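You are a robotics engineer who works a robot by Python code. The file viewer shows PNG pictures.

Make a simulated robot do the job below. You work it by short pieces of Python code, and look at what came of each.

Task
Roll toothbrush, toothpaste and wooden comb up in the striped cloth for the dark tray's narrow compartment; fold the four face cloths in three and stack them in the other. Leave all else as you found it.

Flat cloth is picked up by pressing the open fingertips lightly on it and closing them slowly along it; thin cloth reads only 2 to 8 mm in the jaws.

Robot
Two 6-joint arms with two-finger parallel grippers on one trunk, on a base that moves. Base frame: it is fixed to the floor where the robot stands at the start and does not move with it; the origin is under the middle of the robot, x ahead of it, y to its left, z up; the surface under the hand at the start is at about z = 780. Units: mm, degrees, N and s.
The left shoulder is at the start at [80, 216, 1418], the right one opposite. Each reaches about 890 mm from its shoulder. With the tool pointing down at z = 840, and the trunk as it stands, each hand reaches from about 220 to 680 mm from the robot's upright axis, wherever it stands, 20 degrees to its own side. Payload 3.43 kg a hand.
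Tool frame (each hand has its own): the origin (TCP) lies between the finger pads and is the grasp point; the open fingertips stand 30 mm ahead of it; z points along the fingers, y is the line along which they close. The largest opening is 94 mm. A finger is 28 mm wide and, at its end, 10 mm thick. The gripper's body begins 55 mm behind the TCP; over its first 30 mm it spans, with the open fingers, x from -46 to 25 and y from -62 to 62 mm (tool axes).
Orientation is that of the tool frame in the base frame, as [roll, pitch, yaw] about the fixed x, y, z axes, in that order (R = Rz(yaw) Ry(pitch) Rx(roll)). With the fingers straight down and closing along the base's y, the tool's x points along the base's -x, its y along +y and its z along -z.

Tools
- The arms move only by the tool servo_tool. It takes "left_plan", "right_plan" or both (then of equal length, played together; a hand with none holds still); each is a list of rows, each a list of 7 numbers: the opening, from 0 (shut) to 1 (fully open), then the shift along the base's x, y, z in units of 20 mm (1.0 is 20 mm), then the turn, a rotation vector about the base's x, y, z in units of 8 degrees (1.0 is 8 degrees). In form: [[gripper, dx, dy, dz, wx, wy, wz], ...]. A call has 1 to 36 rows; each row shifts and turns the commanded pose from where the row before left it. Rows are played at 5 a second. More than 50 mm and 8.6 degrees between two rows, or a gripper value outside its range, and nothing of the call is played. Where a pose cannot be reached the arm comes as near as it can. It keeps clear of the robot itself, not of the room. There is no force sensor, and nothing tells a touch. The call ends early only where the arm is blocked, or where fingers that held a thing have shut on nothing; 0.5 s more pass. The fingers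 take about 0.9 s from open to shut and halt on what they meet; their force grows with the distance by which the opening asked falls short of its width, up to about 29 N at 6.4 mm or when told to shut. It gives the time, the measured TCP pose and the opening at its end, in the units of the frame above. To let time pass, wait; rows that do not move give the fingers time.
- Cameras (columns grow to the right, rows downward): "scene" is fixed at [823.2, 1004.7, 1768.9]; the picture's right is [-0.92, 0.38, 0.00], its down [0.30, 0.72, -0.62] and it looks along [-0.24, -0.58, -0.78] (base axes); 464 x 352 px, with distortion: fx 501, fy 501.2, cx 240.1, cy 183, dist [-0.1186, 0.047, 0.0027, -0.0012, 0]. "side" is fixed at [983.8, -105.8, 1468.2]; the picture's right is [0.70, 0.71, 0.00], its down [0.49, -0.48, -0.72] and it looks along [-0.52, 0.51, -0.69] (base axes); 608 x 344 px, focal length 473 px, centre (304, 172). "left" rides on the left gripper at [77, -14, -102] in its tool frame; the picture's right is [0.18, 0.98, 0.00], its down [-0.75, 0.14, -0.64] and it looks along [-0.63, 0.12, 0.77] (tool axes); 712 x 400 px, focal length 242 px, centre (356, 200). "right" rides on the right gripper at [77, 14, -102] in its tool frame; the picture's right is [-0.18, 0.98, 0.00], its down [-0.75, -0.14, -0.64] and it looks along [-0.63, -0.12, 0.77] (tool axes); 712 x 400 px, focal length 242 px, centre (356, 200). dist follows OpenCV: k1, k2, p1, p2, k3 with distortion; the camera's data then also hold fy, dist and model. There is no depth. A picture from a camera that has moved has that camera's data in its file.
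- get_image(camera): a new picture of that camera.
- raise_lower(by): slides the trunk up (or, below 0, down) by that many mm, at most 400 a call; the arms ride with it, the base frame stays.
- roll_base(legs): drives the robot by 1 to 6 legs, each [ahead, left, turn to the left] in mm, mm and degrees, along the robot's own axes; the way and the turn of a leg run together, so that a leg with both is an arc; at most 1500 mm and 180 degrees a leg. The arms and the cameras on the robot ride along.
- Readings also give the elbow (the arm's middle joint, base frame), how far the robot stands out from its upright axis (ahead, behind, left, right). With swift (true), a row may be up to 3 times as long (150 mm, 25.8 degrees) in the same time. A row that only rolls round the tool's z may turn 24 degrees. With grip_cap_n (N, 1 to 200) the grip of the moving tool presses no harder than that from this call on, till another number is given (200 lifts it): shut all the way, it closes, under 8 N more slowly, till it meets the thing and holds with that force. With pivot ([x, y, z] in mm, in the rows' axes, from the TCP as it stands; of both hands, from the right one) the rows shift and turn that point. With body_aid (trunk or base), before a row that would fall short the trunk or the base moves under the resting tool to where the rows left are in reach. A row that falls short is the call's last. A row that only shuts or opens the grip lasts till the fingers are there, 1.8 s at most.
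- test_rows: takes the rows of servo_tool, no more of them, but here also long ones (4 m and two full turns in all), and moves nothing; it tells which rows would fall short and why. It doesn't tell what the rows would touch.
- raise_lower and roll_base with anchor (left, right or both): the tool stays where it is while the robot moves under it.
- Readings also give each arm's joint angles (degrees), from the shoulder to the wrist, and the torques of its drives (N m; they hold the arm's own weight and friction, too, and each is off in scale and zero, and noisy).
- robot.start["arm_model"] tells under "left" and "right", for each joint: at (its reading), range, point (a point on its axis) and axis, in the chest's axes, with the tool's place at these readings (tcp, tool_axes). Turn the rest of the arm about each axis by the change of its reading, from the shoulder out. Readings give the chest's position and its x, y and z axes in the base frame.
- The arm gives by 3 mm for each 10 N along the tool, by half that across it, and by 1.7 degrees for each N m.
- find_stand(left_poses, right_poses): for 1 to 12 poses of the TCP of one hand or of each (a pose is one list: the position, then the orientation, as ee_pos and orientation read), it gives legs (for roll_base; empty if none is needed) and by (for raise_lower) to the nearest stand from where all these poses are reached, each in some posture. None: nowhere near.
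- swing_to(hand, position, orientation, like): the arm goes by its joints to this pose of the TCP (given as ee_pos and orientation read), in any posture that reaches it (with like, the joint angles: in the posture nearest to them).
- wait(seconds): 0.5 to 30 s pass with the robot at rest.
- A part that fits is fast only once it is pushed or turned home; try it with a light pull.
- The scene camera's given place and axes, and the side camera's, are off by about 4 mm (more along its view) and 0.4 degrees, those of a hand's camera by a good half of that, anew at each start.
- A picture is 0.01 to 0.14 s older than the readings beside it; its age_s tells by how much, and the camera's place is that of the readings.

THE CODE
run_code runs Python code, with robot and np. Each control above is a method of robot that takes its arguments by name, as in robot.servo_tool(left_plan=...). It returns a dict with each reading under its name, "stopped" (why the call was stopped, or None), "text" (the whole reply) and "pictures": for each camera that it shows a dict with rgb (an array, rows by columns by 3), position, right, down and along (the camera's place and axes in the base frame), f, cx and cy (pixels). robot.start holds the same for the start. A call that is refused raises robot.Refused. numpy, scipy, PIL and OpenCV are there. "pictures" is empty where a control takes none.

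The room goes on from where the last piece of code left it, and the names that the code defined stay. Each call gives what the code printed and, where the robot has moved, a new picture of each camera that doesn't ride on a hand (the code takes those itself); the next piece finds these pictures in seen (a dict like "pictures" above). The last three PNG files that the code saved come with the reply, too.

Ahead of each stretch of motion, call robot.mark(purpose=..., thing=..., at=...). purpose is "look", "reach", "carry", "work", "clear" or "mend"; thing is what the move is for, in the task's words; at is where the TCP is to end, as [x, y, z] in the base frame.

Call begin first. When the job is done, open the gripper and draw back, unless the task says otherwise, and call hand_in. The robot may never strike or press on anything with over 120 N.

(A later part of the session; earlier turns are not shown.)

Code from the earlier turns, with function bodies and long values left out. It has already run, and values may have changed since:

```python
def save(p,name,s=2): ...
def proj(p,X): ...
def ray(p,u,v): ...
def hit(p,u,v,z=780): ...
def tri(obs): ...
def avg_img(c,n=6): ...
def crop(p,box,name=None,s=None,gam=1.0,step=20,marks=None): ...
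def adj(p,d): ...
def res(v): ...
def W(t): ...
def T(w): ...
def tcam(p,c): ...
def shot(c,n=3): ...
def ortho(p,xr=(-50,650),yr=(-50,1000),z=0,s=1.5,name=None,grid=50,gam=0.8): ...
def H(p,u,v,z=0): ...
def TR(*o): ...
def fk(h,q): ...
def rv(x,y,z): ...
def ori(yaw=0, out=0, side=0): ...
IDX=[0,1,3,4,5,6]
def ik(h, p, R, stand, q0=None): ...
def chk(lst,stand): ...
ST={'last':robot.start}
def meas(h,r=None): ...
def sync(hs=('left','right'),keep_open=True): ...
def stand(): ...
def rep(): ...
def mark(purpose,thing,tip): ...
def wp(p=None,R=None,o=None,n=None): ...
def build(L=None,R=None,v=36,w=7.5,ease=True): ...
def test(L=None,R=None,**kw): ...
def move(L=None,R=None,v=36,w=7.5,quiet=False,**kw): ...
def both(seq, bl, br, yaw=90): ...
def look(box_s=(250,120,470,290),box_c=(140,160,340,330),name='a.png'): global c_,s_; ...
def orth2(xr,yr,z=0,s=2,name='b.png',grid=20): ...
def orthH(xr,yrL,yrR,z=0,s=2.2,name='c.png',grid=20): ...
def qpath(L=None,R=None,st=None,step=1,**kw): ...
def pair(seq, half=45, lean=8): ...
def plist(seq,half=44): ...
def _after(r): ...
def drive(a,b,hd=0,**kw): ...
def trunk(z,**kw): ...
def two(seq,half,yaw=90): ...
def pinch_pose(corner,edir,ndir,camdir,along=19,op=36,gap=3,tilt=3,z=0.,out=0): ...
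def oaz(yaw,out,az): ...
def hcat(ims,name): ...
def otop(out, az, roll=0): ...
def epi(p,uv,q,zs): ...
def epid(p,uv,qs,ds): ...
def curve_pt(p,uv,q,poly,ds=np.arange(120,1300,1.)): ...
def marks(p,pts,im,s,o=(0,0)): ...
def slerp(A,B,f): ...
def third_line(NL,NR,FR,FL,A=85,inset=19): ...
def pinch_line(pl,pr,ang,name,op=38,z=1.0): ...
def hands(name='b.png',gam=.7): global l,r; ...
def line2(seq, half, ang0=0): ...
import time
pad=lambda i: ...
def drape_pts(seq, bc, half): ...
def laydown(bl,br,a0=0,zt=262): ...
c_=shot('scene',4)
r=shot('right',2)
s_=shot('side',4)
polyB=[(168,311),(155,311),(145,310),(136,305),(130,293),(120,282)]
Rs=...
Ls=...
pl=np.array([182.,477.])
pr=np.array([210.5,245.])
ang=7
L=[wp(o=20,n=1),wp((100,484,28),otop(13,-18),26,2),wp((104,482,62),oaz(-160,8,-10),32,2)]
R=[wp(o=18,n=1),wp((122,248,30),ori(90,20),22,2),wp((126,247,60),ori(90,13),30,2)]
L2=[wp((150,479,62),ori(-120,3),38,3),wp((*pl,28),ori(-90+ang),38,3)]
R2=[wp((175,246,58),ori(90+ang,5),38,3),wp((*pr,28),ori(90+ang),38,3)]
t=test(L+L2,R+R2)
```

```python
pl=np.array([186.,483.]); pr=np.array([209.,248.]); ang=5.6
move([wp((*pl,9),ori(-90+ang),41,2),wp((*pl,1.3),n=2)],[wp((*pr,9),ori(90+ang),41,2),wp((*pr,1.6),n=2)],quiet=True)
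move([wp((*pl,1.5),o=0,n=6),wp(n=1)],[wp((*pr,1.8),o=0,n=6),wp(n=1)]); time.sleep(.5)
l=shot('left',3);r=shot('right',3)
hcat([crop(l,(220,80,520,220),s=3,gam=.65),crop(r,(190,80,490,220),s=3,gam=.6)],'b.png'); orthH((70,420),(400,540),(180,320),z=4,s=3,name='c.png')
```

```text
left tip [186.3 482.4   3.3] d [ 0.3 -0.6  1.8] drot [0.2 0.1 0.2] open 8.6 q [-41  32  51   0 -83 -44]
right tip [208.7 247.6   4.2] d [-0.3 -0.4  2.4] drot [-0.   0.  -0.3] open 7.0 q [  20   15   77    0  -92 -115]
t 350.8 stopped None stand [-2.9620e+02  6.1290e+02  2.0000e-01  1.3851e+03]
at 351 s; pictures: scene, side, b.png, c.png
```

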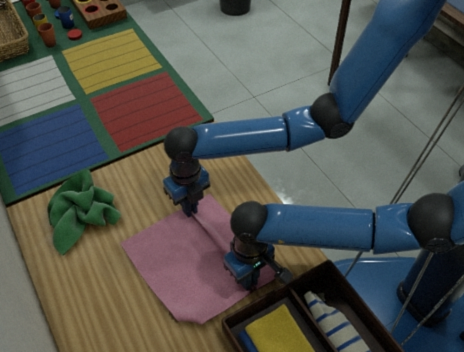

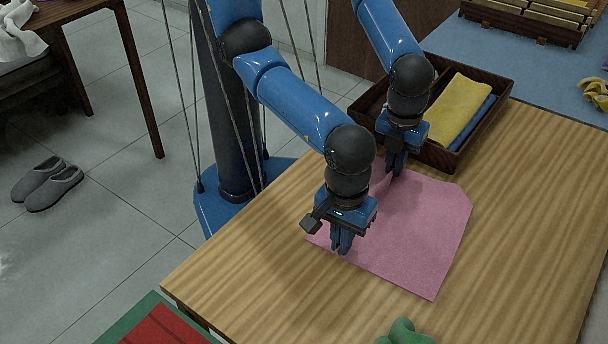

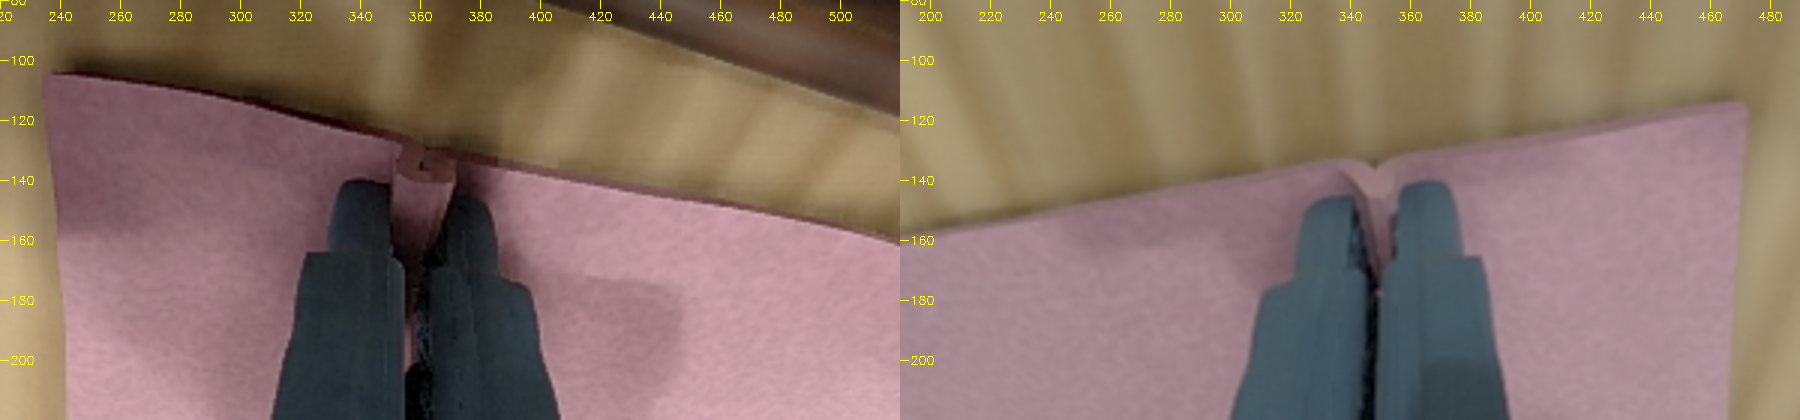

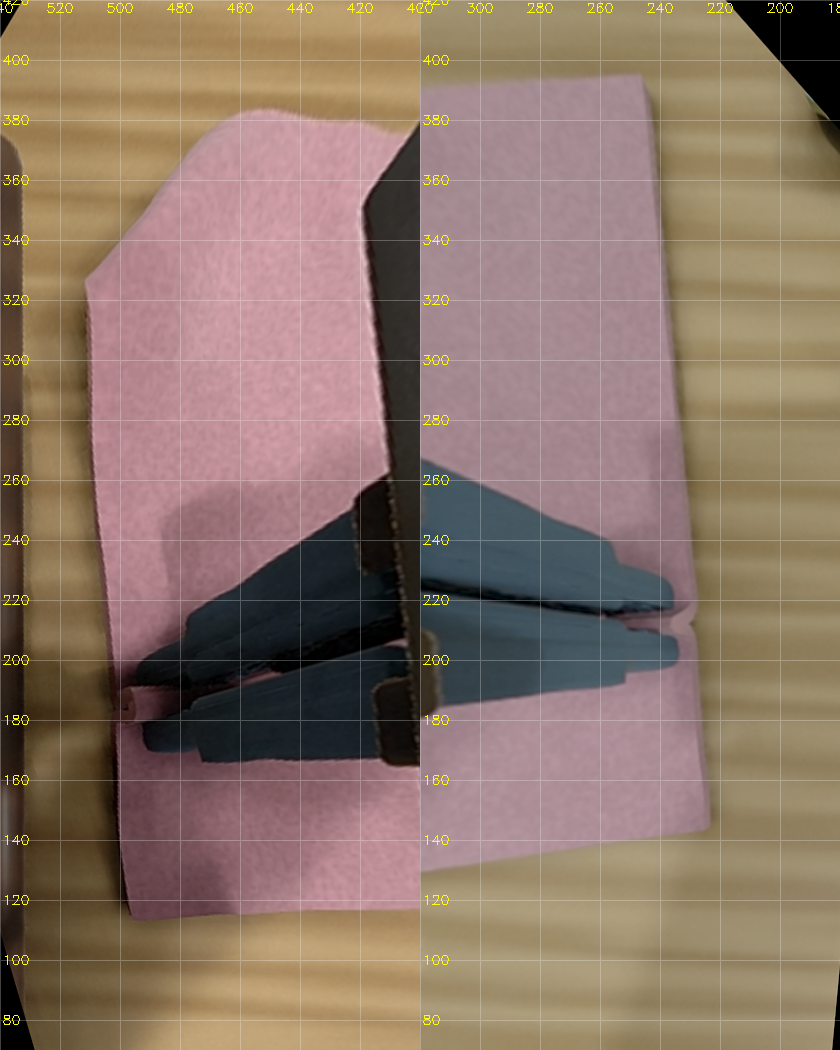

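```python
half=float(np.linalg.norm(pl-pr)/2)-0.5
seq=[(197.5,365.5,35,3,0,2,5.4),(215,366,140,14,0,3,3),(222,400,248,25,0,3,.5),(205,550,264,28,0,4),(160,714,254,30,0,5)]
L,R=line2(seq,half); t=test(L,R); assert 'every row' in t
mark('carry','pink face cloth',(160,714,254))
move(L,R); time.sleep(3)
look((380,0,540,180),(200,200,400,352)); hands()
```

```text
rows 19
every row is in reach
left tip [160.7 830.  254.6] d [ 0.7 -1.6  0.6] drot [0.2 0.4 0.2] open 6.2 q [   0   -2  141    0 -110  -90]
right tip [159.  595.5 254.5] d [-1.  -0.9  0.5] drot [0.3 0.4 0.2] open 5.5 q [ -37    7  130  -19 -112  -64]
t 355.2 stopped None stand [-2.9540e+02  6.1200e+02  2.0000e-01  1.3851e+03]
at 359 s; pictures: scene, side, a.png, b.png
```

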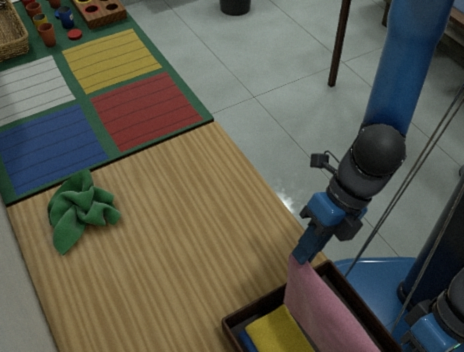

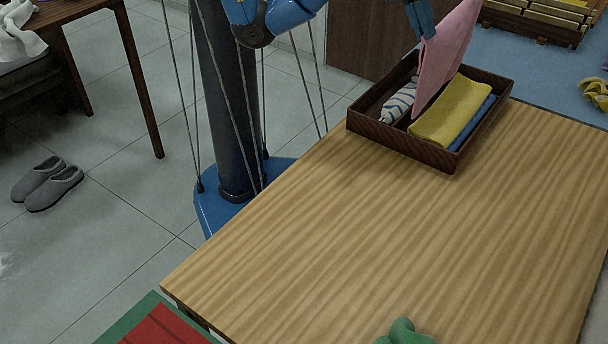

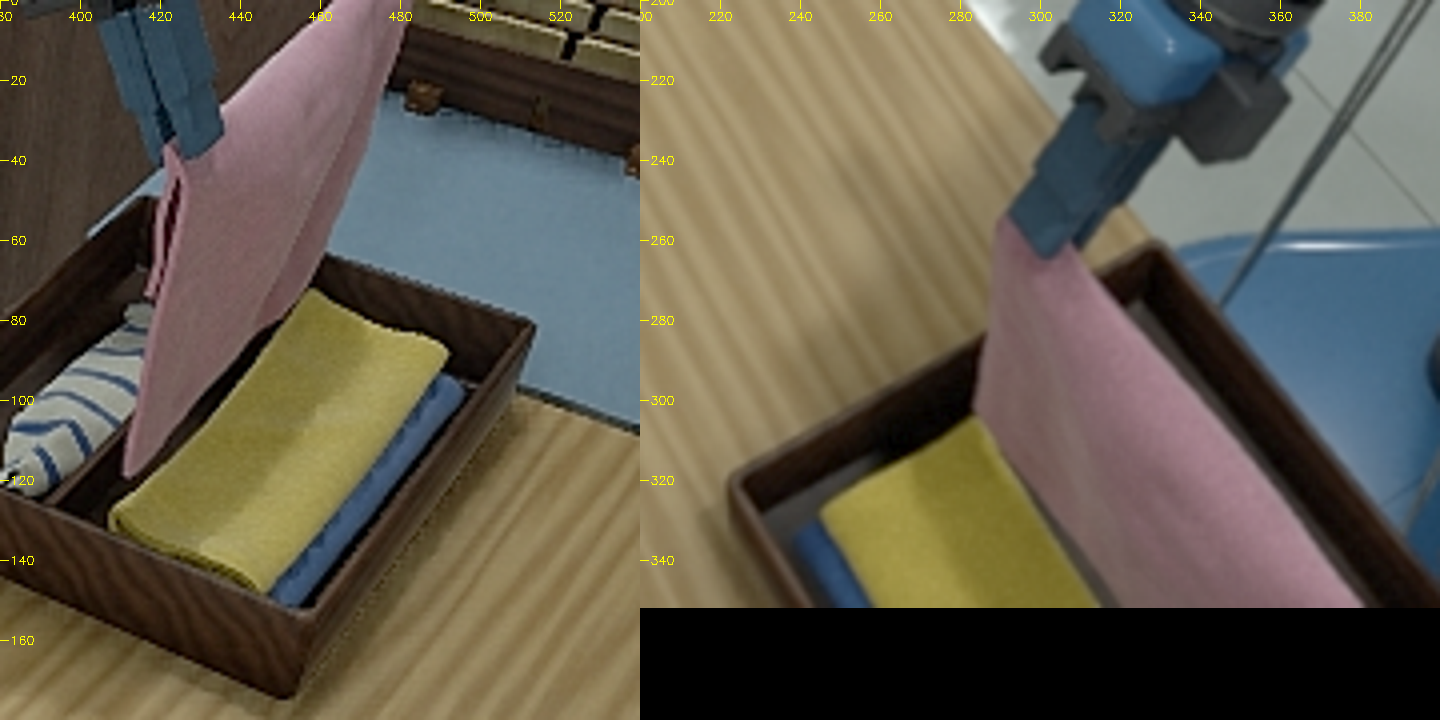

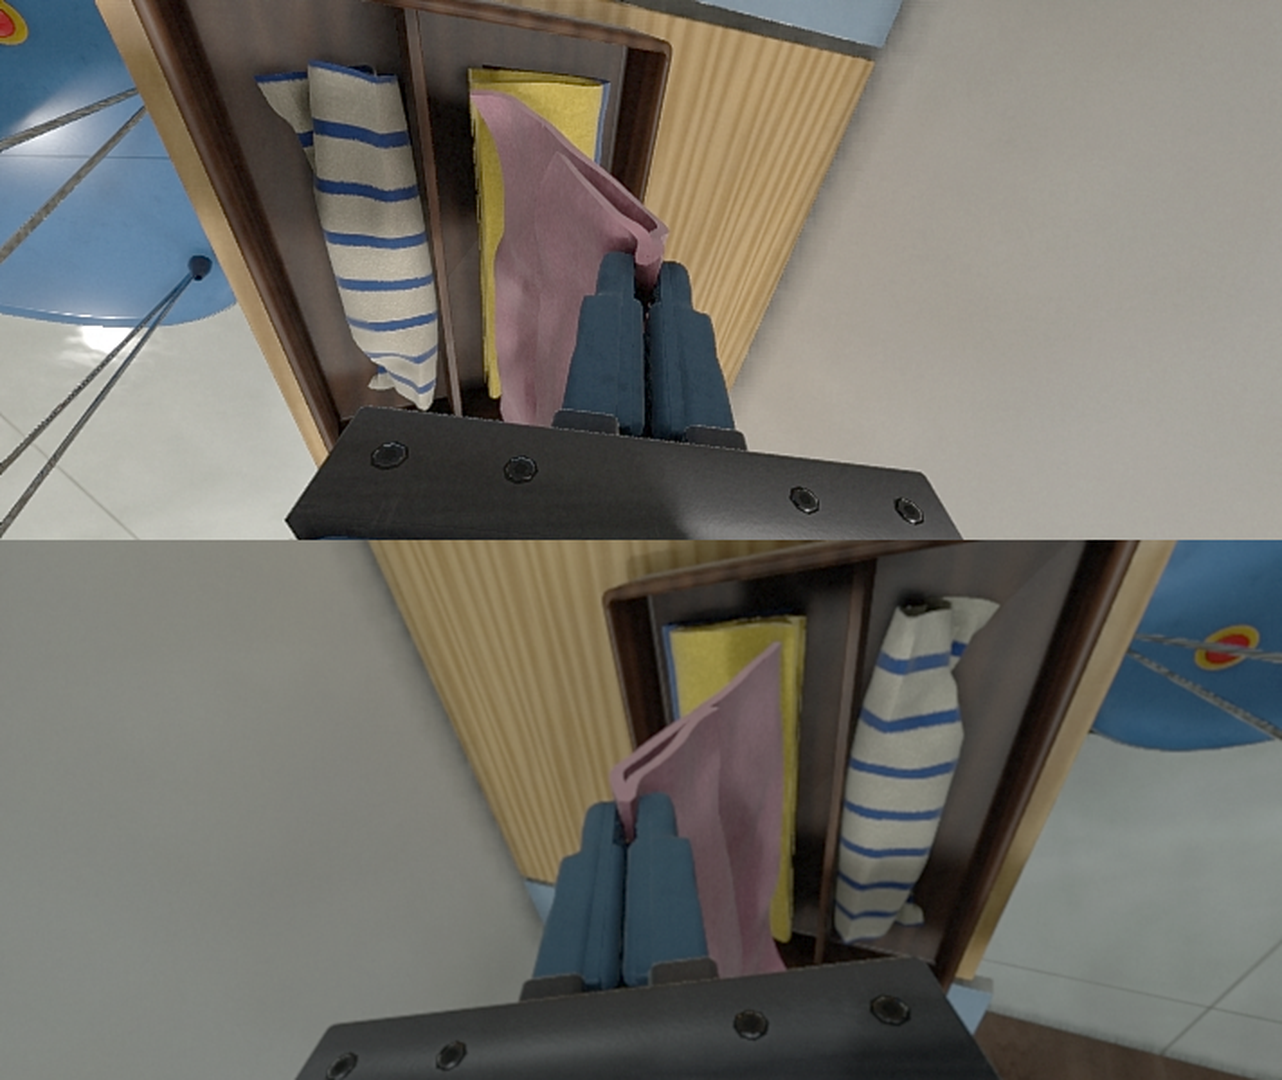

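```python
print('RB',TR((r,779/1.8,(641-540)/1.8),(s_,411.5,119)))
print('RA',TR((r,719/1.8,(707-540)/1.8),(s_,417,74)))
polyB=[(411.5,119),(420,111),(432,97),(445,83),(452,78),(458,70),(461,62)]
for uv in [(434,100),(433,150),(428,200)]: print(curve_pt(r,uv,s_,polyB))
for uv in [(262,53),(268,66),(277,85),(280,110),(275,145),(277,200)]: print(curve_pt(l,uv,s_,polyB))
hcat([crop(l,(240,25,400,170),s=5,gam=.7,step=10),crop(s_,(400,0,500,150),s=6,gam=.7,step=10)],'a.png')
print('yel near fold ends',TR((s_,458,72.5),(l,266,46)),TR((s_,410,127),(c_,284,304)))
```

```text
RB (array([165.5, 580.1,  72.4]), array([1., 1.]))
RA (array([158.5, 578.9, 182.4]), array([0.8, 0.8]))
(array([165. , 627.2,  69.5]), np.float64(0.2))
(array([164.2, 692.1,  72.2]), np.float64(0.1))
(array([169.4, 779.6,  75.4]), np.float64(0.1))
(array([154.6, 840.8,  47. ]), np.float64(0.0))
(array([158.4, 830.3,  55.6]), np.float64(0.1))
(array([164.4, 814.3,  68.2]), np.float64(0.1))
(array([166.9, 786.2,  70.3]), np.float64(0.0))
(array([160.8, 737. ,  66.3]), np.float64(0.1))
(array([162.2, 636.8,  64.1]), np.float64(0.2))
yel near fold ends (array([159. , 849.2,  51.6]), array([0.9, 0.9])) (array([164.7, 577.2,  52.5]), array([1.1, 1.1]))
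at 359 s; pictures: a.png
```

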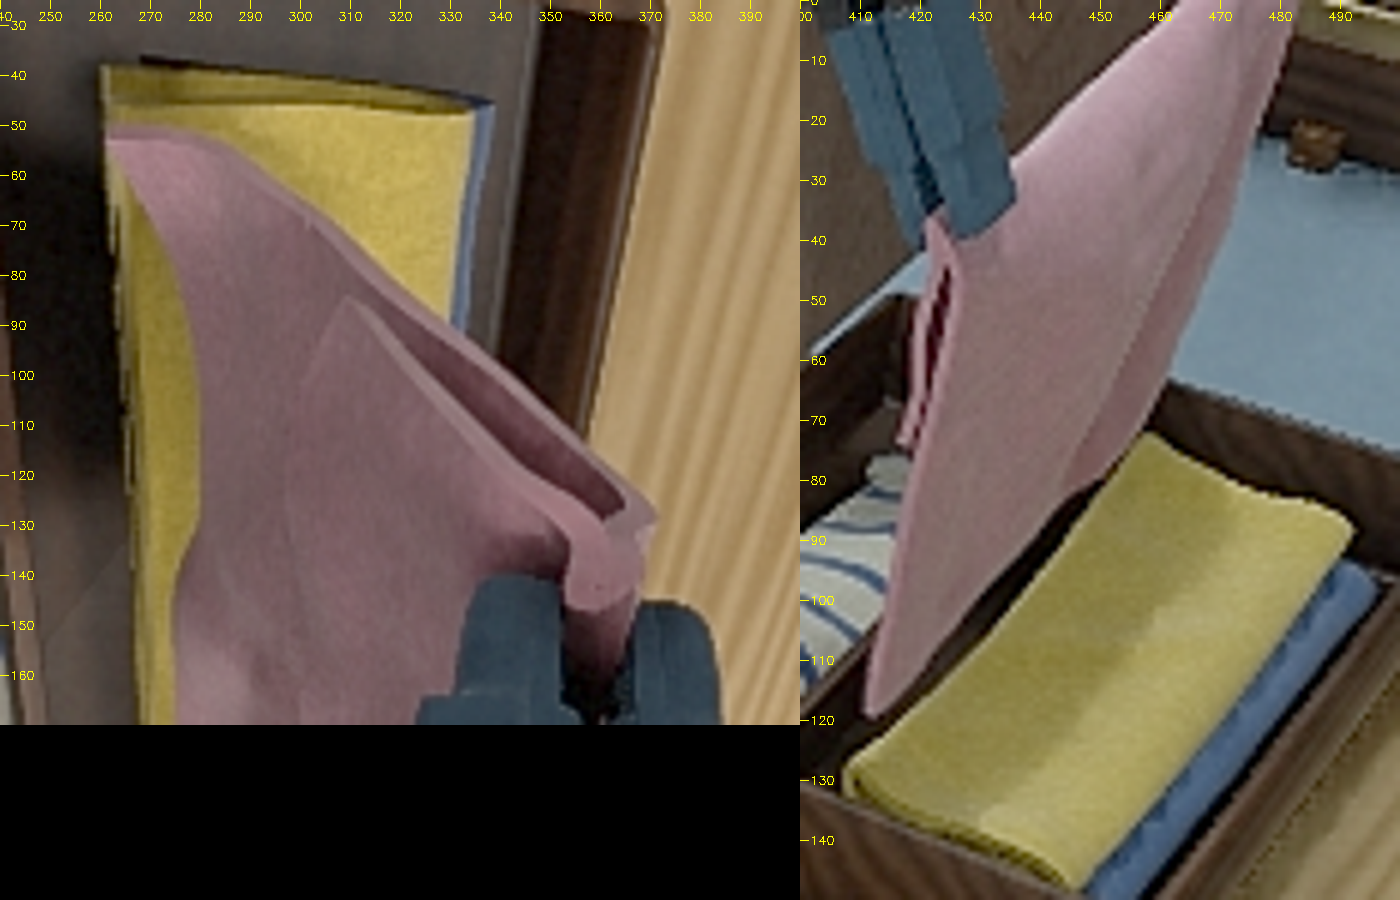

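```python
L,R=drape_pts([(146,238,28,0,2,0,0),(150,231,27,0,3,0,0),(167,229,27,0,2,0,0),(187,220,27,0,2,0,0),(211,198,27,0,2,0,0),(240,167,28,0,2,0,0)],713,half)
t=test(L,R); assert 'every row' in t
mark('work','pink face cloth',(240,713,167))
move(L,R); time.sleep(1.5)
l=shot('left',3);r=shot('right',3)
hcat([crop(l,(110,30,400,240),s=3,gam=.55),crop(r,(320,30,610,240),s=3,gam=.45)],'b.png')
orthH((120,300),(700,890),(540,730),z=48,s=4,name='c.png')
```

```text
rows 13
every row is in reach
left tip [239.8 829.9 167.2] d [-0.2 -0.7  0.2] drot [0.3 0.1 0.1] open 6.2 q [  0   3 118   0 -93 -90]
right tip [238.9 594.6 167.9] d [-1.1 -0.8  0.9] drot [0.2 0.2 0.1] open 5.5 q [-29  10 109 -13 -94 -64]
t 361.7 stopped None stand [-2.9600e+02  6.1270e+02  2.0000e-01  1.3851e+03]
at 362 s; pictures: scene, side, b.png, c.png
```

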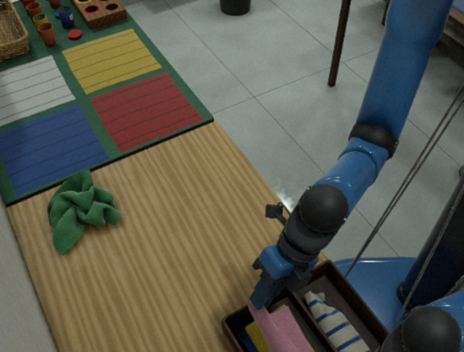

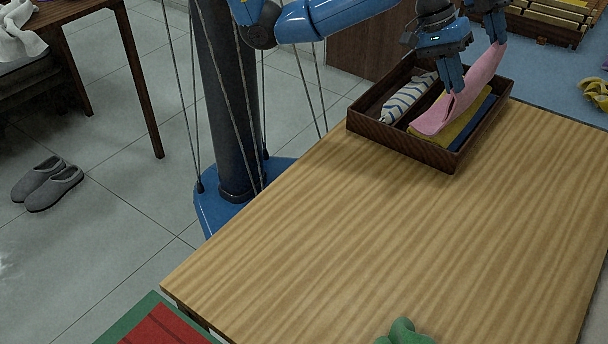

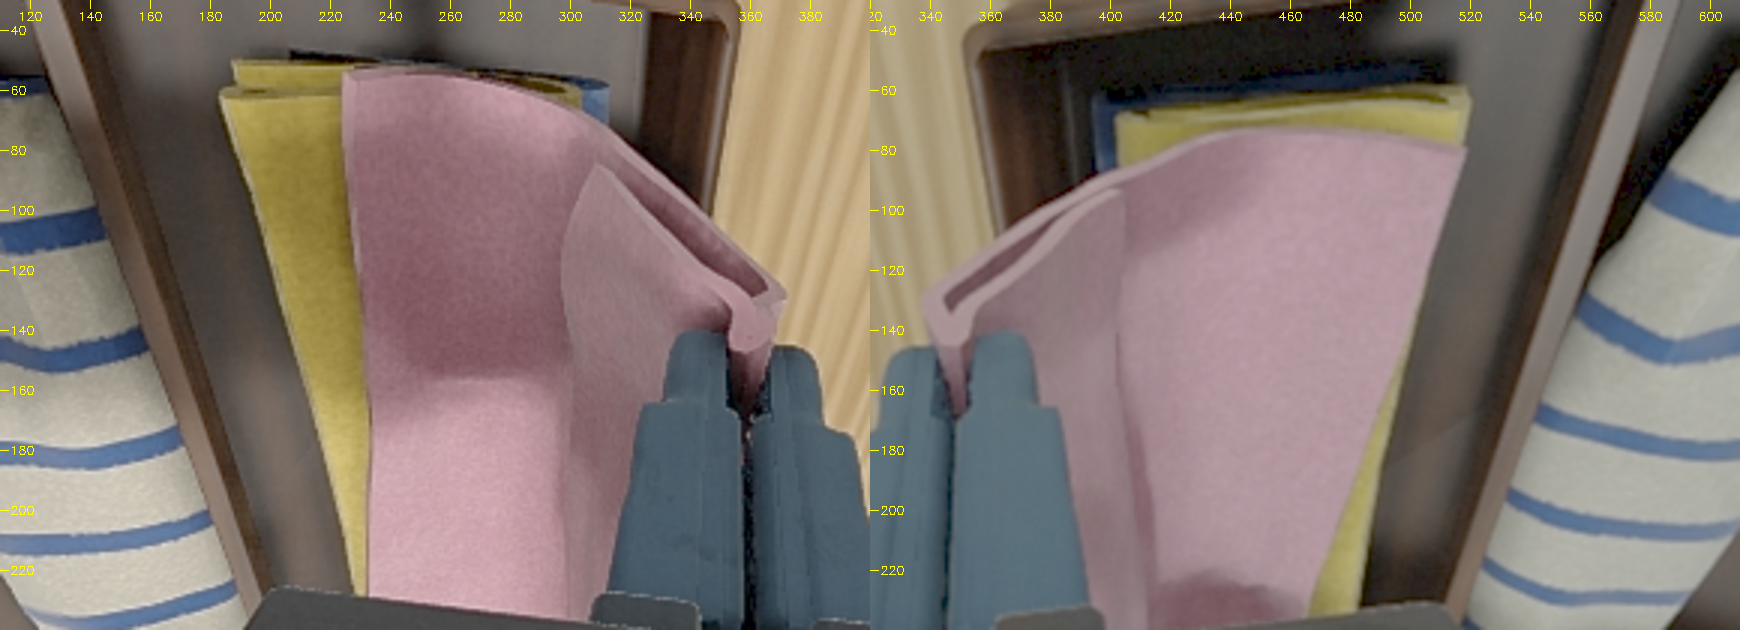

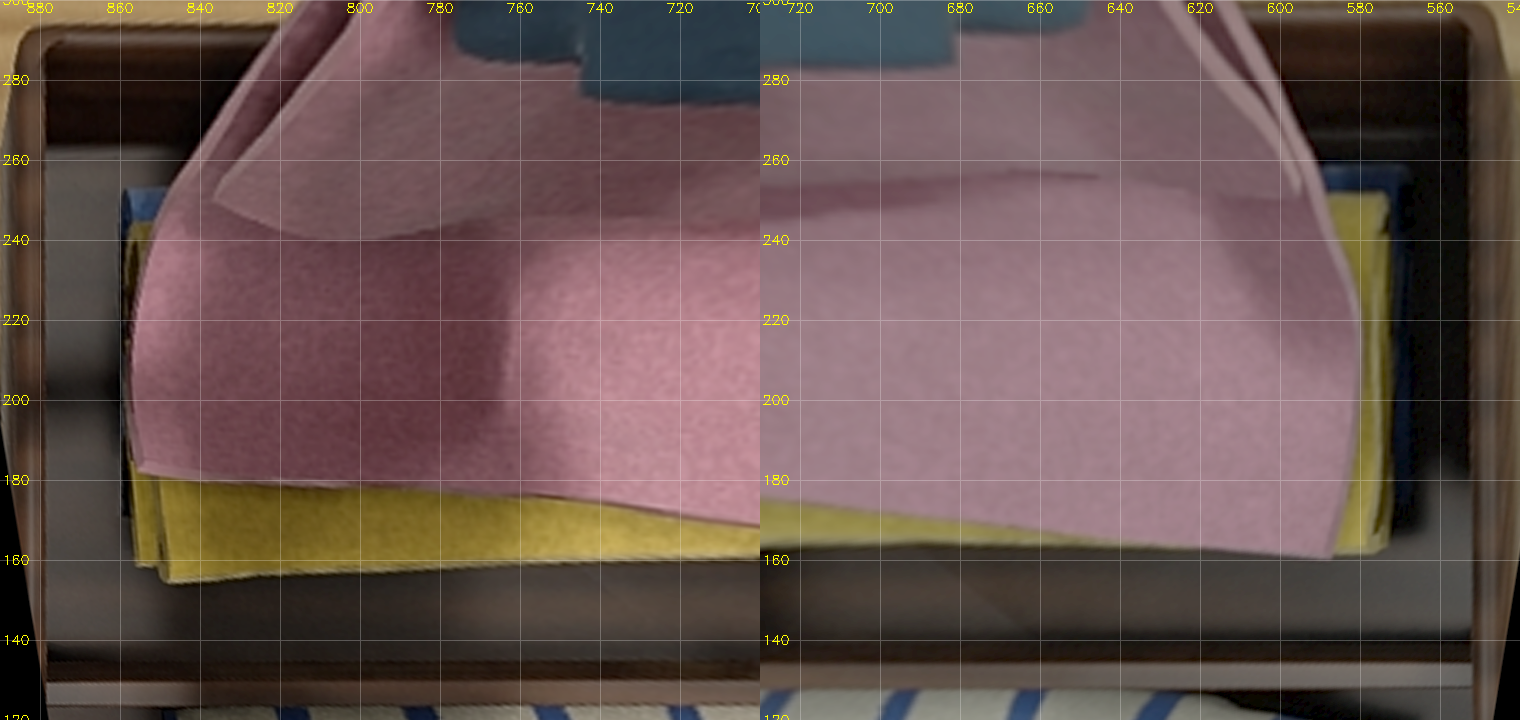

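```python
L,R=drape_pts([(260,141,29,0,2,0,3),(266,119,30,0,3,0,4),(249,117,30,0,2,0,6),(225,109,30,0,2,0,7),(201,91,30,0,2,0,9),(180,64,30,0,3,0,10)],713.5,half-0.3)
t=test(L,R); assert 'every row' in t
mark('work','pink face cloth',(180,713,64))
move(L,R); time.sleep(1.5)
look((380,0,540,180),(200,200,400,352)); l=shot('left',3);r=shot('right',3)
hcat([crop(l,(300,80,480,190),s=5,gam=.55),crop(r,(225,80,405,190),s=5,gam=.45)],'b.png')
```

```text
rows 14
every row is in reach
left tip [189.9 830.3  63.9] d [-0.1 -0.4 -0.1] drot [0.2 0.2 0.1] open 6.2 q [  0 -10 112   0 -72 -90]
right tip [168.8 595.8  64.5] d [-1.2 -0.4  0.5] drot [0.1 0.1 0. ] open 5.5 q [-36  -4 105 -18 -77 -53]
t 365.7 stopped None stand [-2.9560e+02  6.1270e+02  2.0000e-01  1.3851e+03]
at 366 s; pictures: scene, side, a.png, b.png
```

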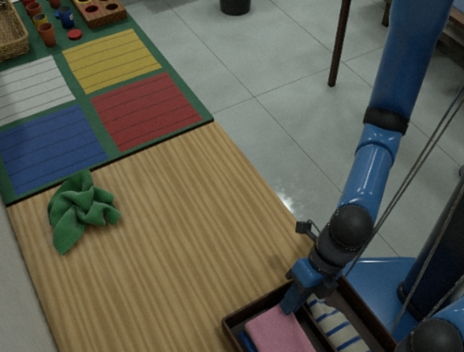

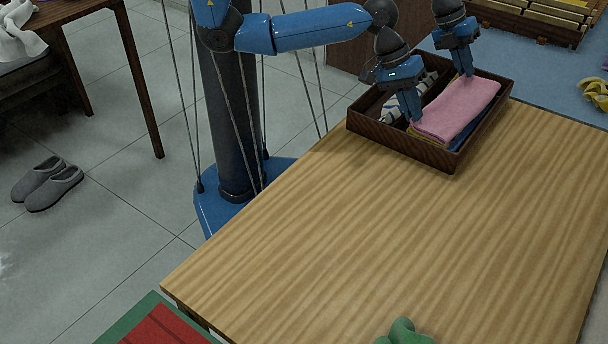

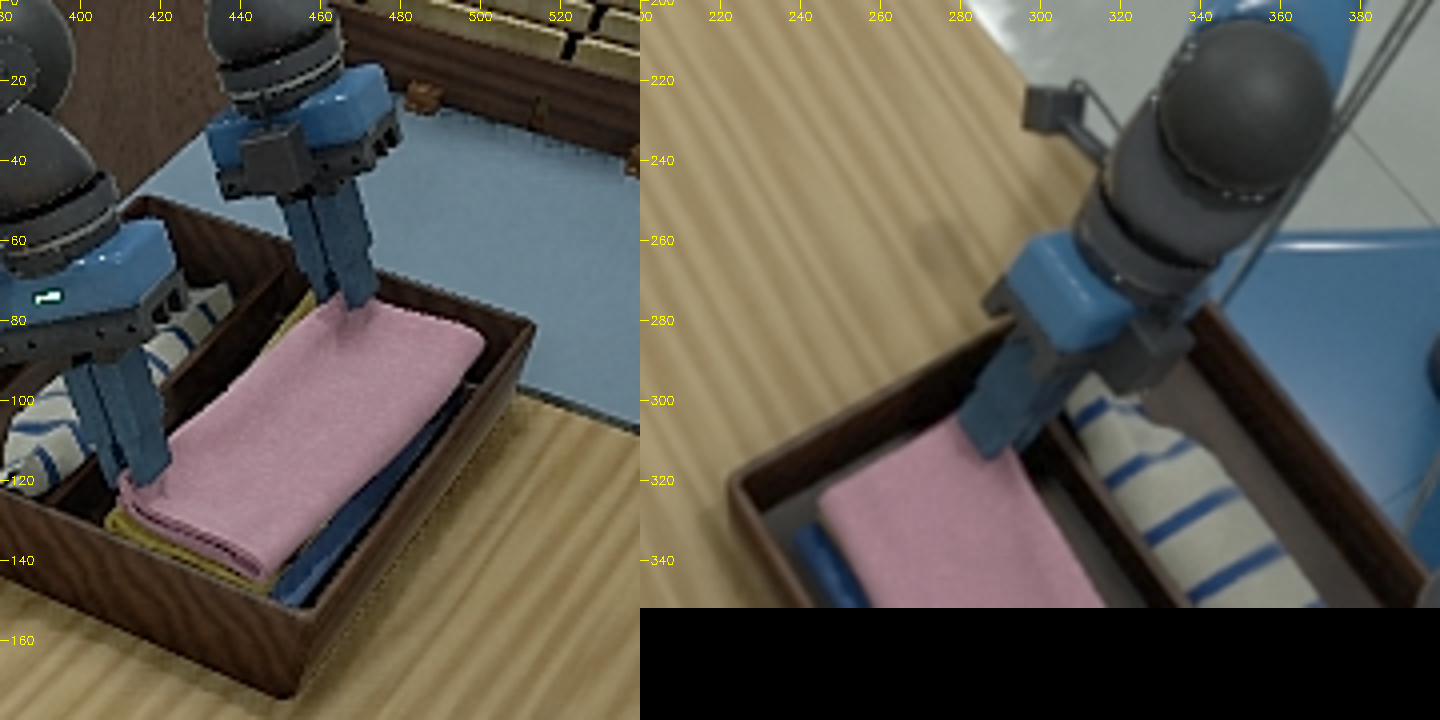

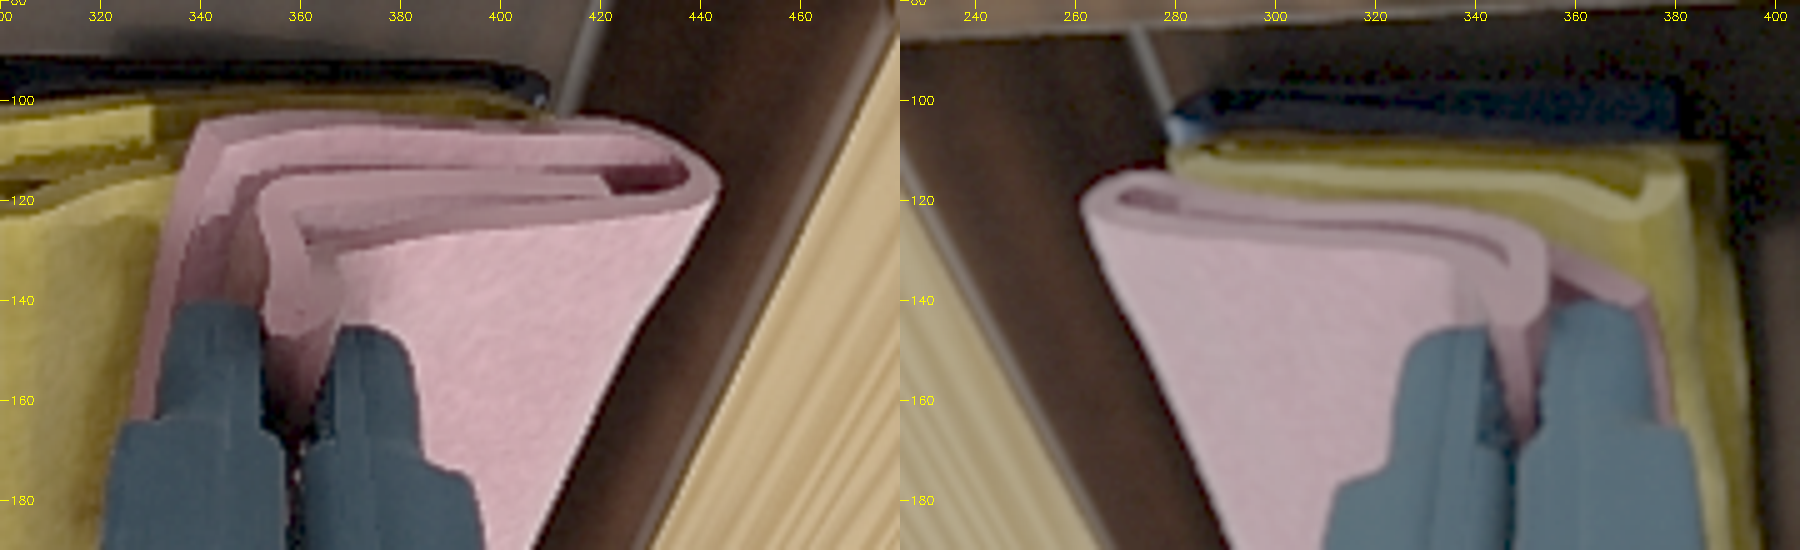

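```python
L,R=drape_pts([(177,63,30,0,1,0,10),(177,63,30,17,1,0,10),(152,118,28,22,3,0,8)],713.5,half-.3); L[1]['p']=None;R[1]['p']=None
mark('clear','pink face cloth',(152,713,118))
move(L,R); time.sleep(1)
look((380,0,540,180),(200,200,400,352)); hands(gam=.55)
print({k:v for k,v in ST['last'].items() if 'out' in k or 'stand' in k})
hcat([ortho(l,(130,300),(690,890),z=56,s=4,grid=20),ortho(r,(130,300),(540,740),z=56,s=4,grid=20,gam=.6)],'c.png')
```

```text
left tip [159.6 830.  118.2] d [-0.4 -0.7  0.2] drot [-0.   0.1  0.1] open 22.2 q [  0 -12 124   0 -84 -90]
right tip [142.6 595.3 117.9] d [-1.4 -0.9 -0.1] drot [0.4 0.3 0.1] open 22.6 q [-38  -4 117 -16 -90 -55]
t 372.5 stopped None stand [-2.9610e+02  6.1270e+02  2.0000e-01  1.3851e+03]
{"left joints allow a turn about the tool's z of": [80.0, -260.0], "right joints allow a turn about the tool's z of": [220.0, -110.0], 'stands out': [480.0, 370.0, 380.0, 370.0]}
at 372 s; pictures: scene, side, a.png, b.png, c.png
```

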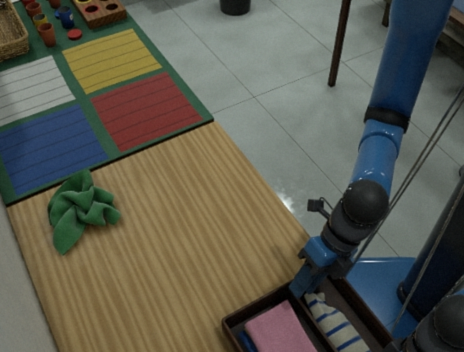

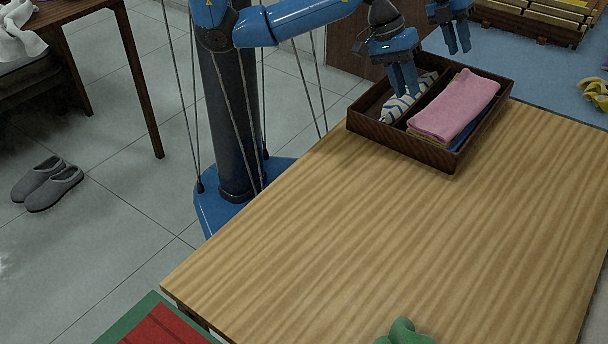

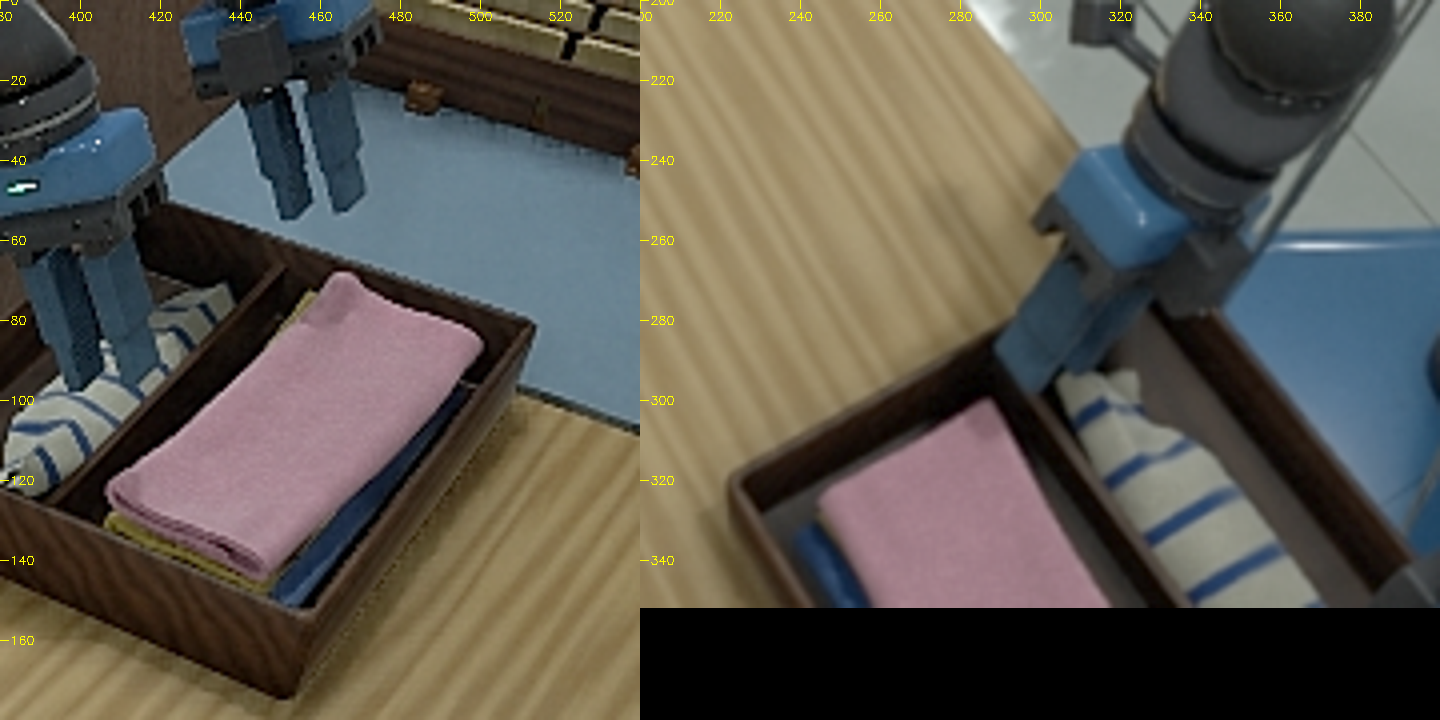

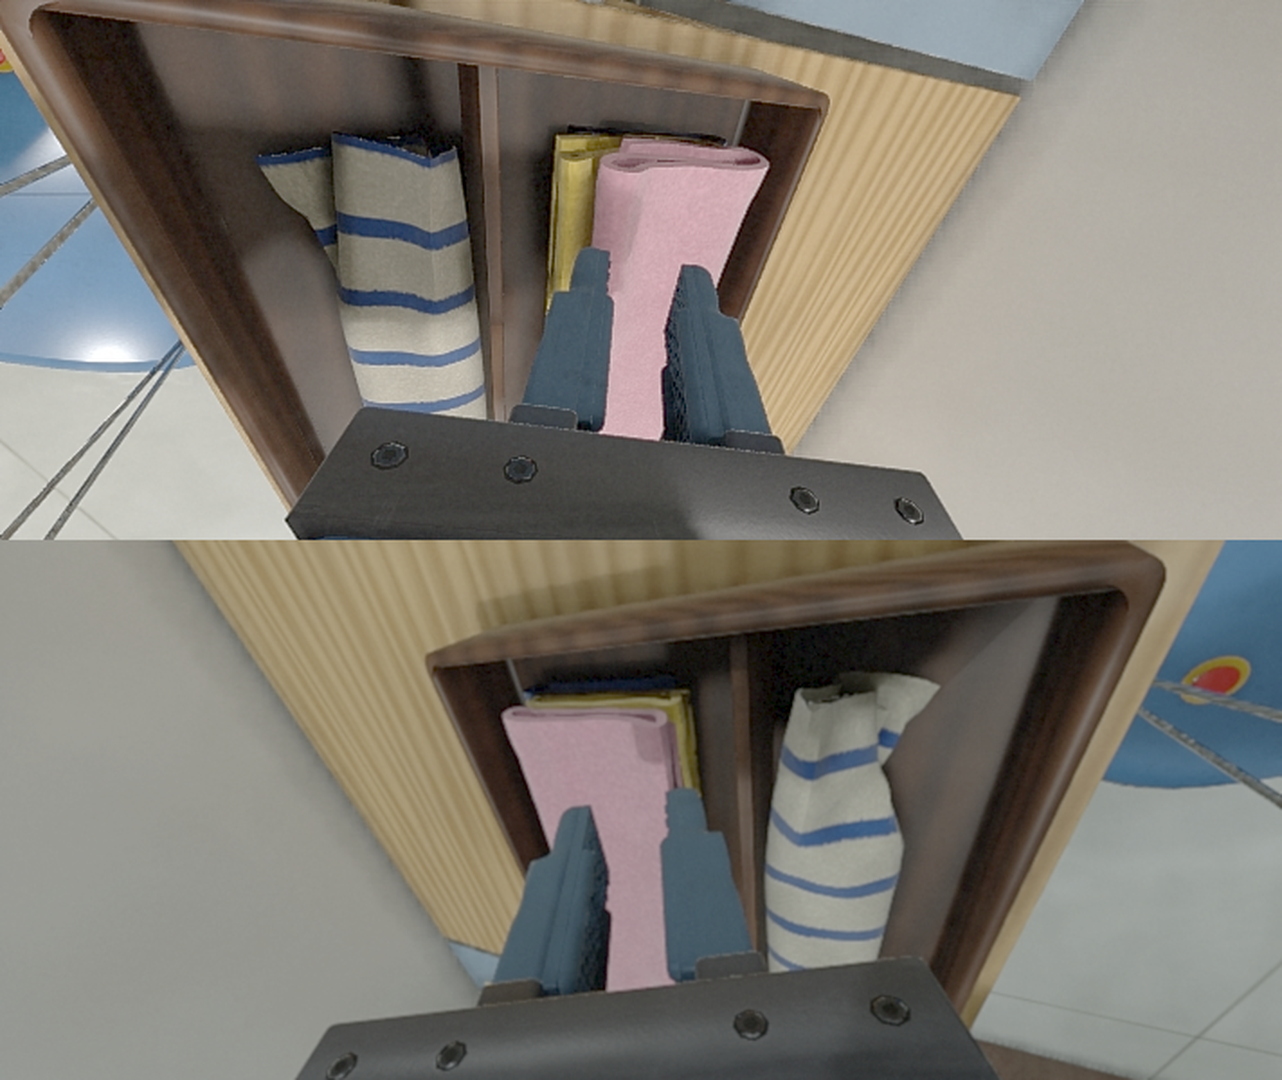

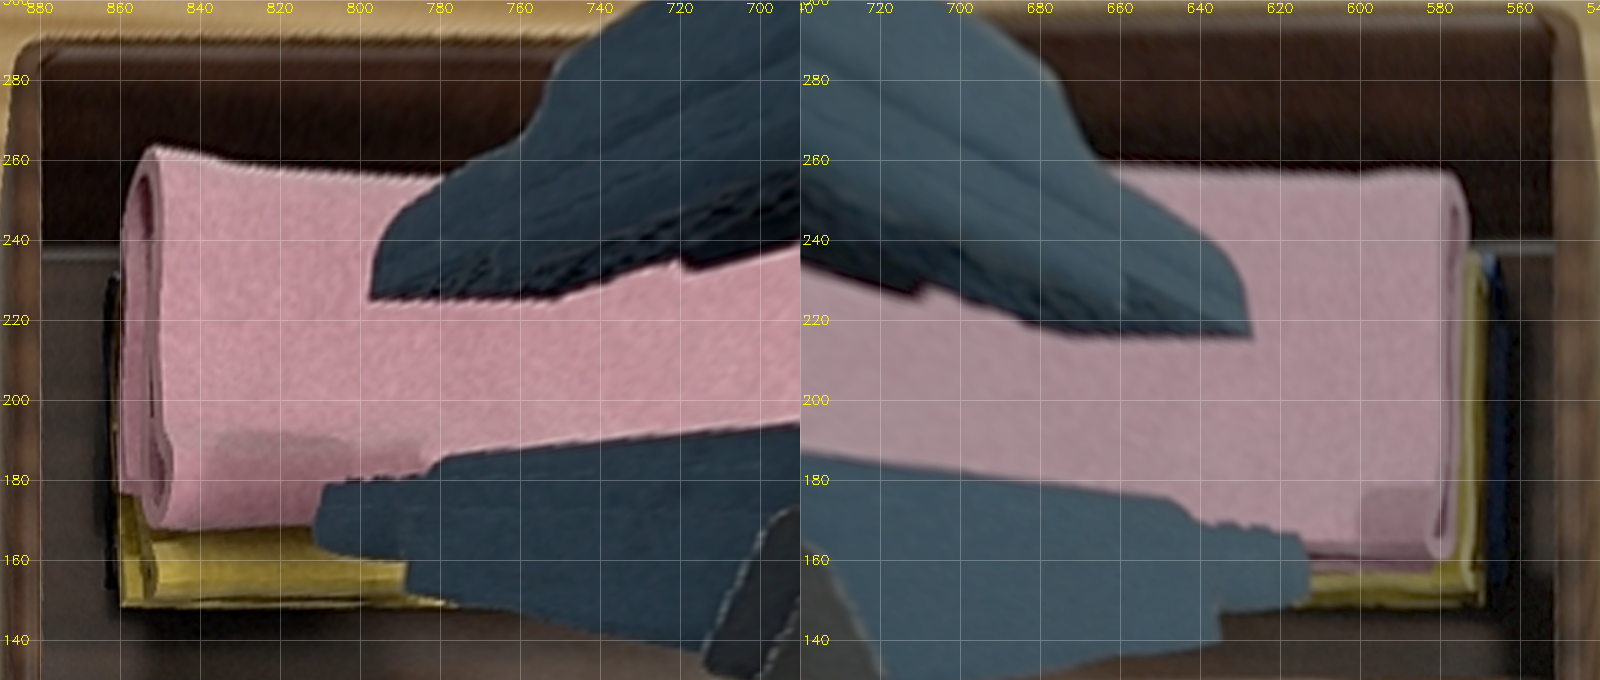

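```python
for out in (26,30,33):
    Rg=oaz(0,out,15); q,e,el=ik('right',np.array([512,200,8.])-30*Rg[:,2],Rg,(-215,425,0,1385)); print(out,round(e,1),np.round(q[IDX]))
# mast stays: intersect side-camera rays with scene-camera lines
for uv in [(170,30),(180,90),(190,140),(199,185)]:
    print(uv,curve_pt(s_,uv,c_,[(464,84),(316,241)],ds=np.arange(600,2200,1.)),curve_pt(s_,uv,c_,[(464,92),(322,238)],ds=np.arange(600,2200,1.)))
print(stand())
```

```text
26 0.0 [  4.  39.  35.  11. -49. -24.]
30 0.0 [  4.  35.  40.  13. -47. -26.]
33 0.0 [  5.  33.  43.  15. -45. -27.]
(170, 30) (array([-378. ,  409.4,  181.8]), np.float64(1.3)) (array([-387.4,  416.3,  176.1]), np.float64(0.2))
(180, 90) (array([-344.8,  377.8,   49.9]), np.float64(1.0)) (array([-353.6,  384.3,   42.9]), np.float64(0.7))
(190, 140) (array([-310.5,  350.9,  -71. ]), np.float64(0.6)) (array([-318.7,  356.9,  -79.1]), np.float64(0.2))
(199, 185) (array([-277.2,  324.8, -190.5]), np.float64(0.2)) (array([-284.2,  329.9, -198.8]), np.float64(0.7))
(np.float64(-296.14878110462985), np.float64(612.7192664265112), 0.1999999999999993, 1385.1)
at 372 s; pictures: none, as the robot has not moved
```

```python
Rg=oaz(0,27,18); gg=np.array([512.,198,7.]); ax=Rg[:,2]
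mark('reach','green face cloth',gg)
drive(-215,425); time.sleep(.5)
Rw=[wp((340,300,140),oaz(45,28,8),28),wp((440,205,105),oaz(12,28,15),32),wp(gg-50*ax,Rg,34)]
Lw=[wp((255,560,170),oaz(-50,48,-10),26),wp((270,490,225),oaz(-10,70,-25),28),wp()]
t=test(Lw,Rw); qpath(Lw,Rw); assert 'every row' in t
move(Lw,Rw); time.sleep(.5)
r=shot('right',4); c_=shot('scene',6)
hcat([crop(r,(180,0,520,260),s=4,gam=.65,marks=[(516,205,4),(500,197,4),(480,187,4),(523,185,4)])],'b.png')
hcat([ortho(r,(440,560),(130,250),z=4,s=7,grid=20,gam=.7),ortho(c_,(440,560),(130,250),z=4,s=7,grid=20,gam=.7)],'c.png')
```

```text
left tip [240.1 648.9 117.8] d [0. 0. 0.] drot [0. 0. 0.] open 22.2 q [  0 -12 124   0 -84 -90]
right tip [222.9 414.5 118.8] d [0. 0. 0.] drot [0. 0. 0.] open 22.6 q [-38  -4 117 -17 -90 -55]
t 374.3 stopped None stand [-2.1640e+02  4.3380e+02  2.0000e-01  1.3851e+03]
rows 15
every row is in reach
left maxerr 0.0 at 4 qmin [-18 -21 125  -4 -81 -83] qmax [ -2 -14 130  11 -37 -22]
right maxerr 0.0 at 0 qmin [-32  -3  58 -14 -89 -54] qmax [  7  30 117  12 -64 -28]
left tip [272.  487.5 224.4] d [ 2.  -2.5 -0.6] drot [0.3 0.2 0.2] open 28.5 q [-18 -22 128  12 -37 -22]
right tip [492.1 187.5  50.6] d [ 1.7 -3.5 -1. ] drot [ 0.3 -0.3 -0. ] open 32.8 q [  7  29  59  12 -64 -28]
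t 377.7 stopped None stand [-2.134e+02  4.291e+02  2.000e-01  1.385e+03]
at 378 s; pictures: scene, side, b.png, c.png
```

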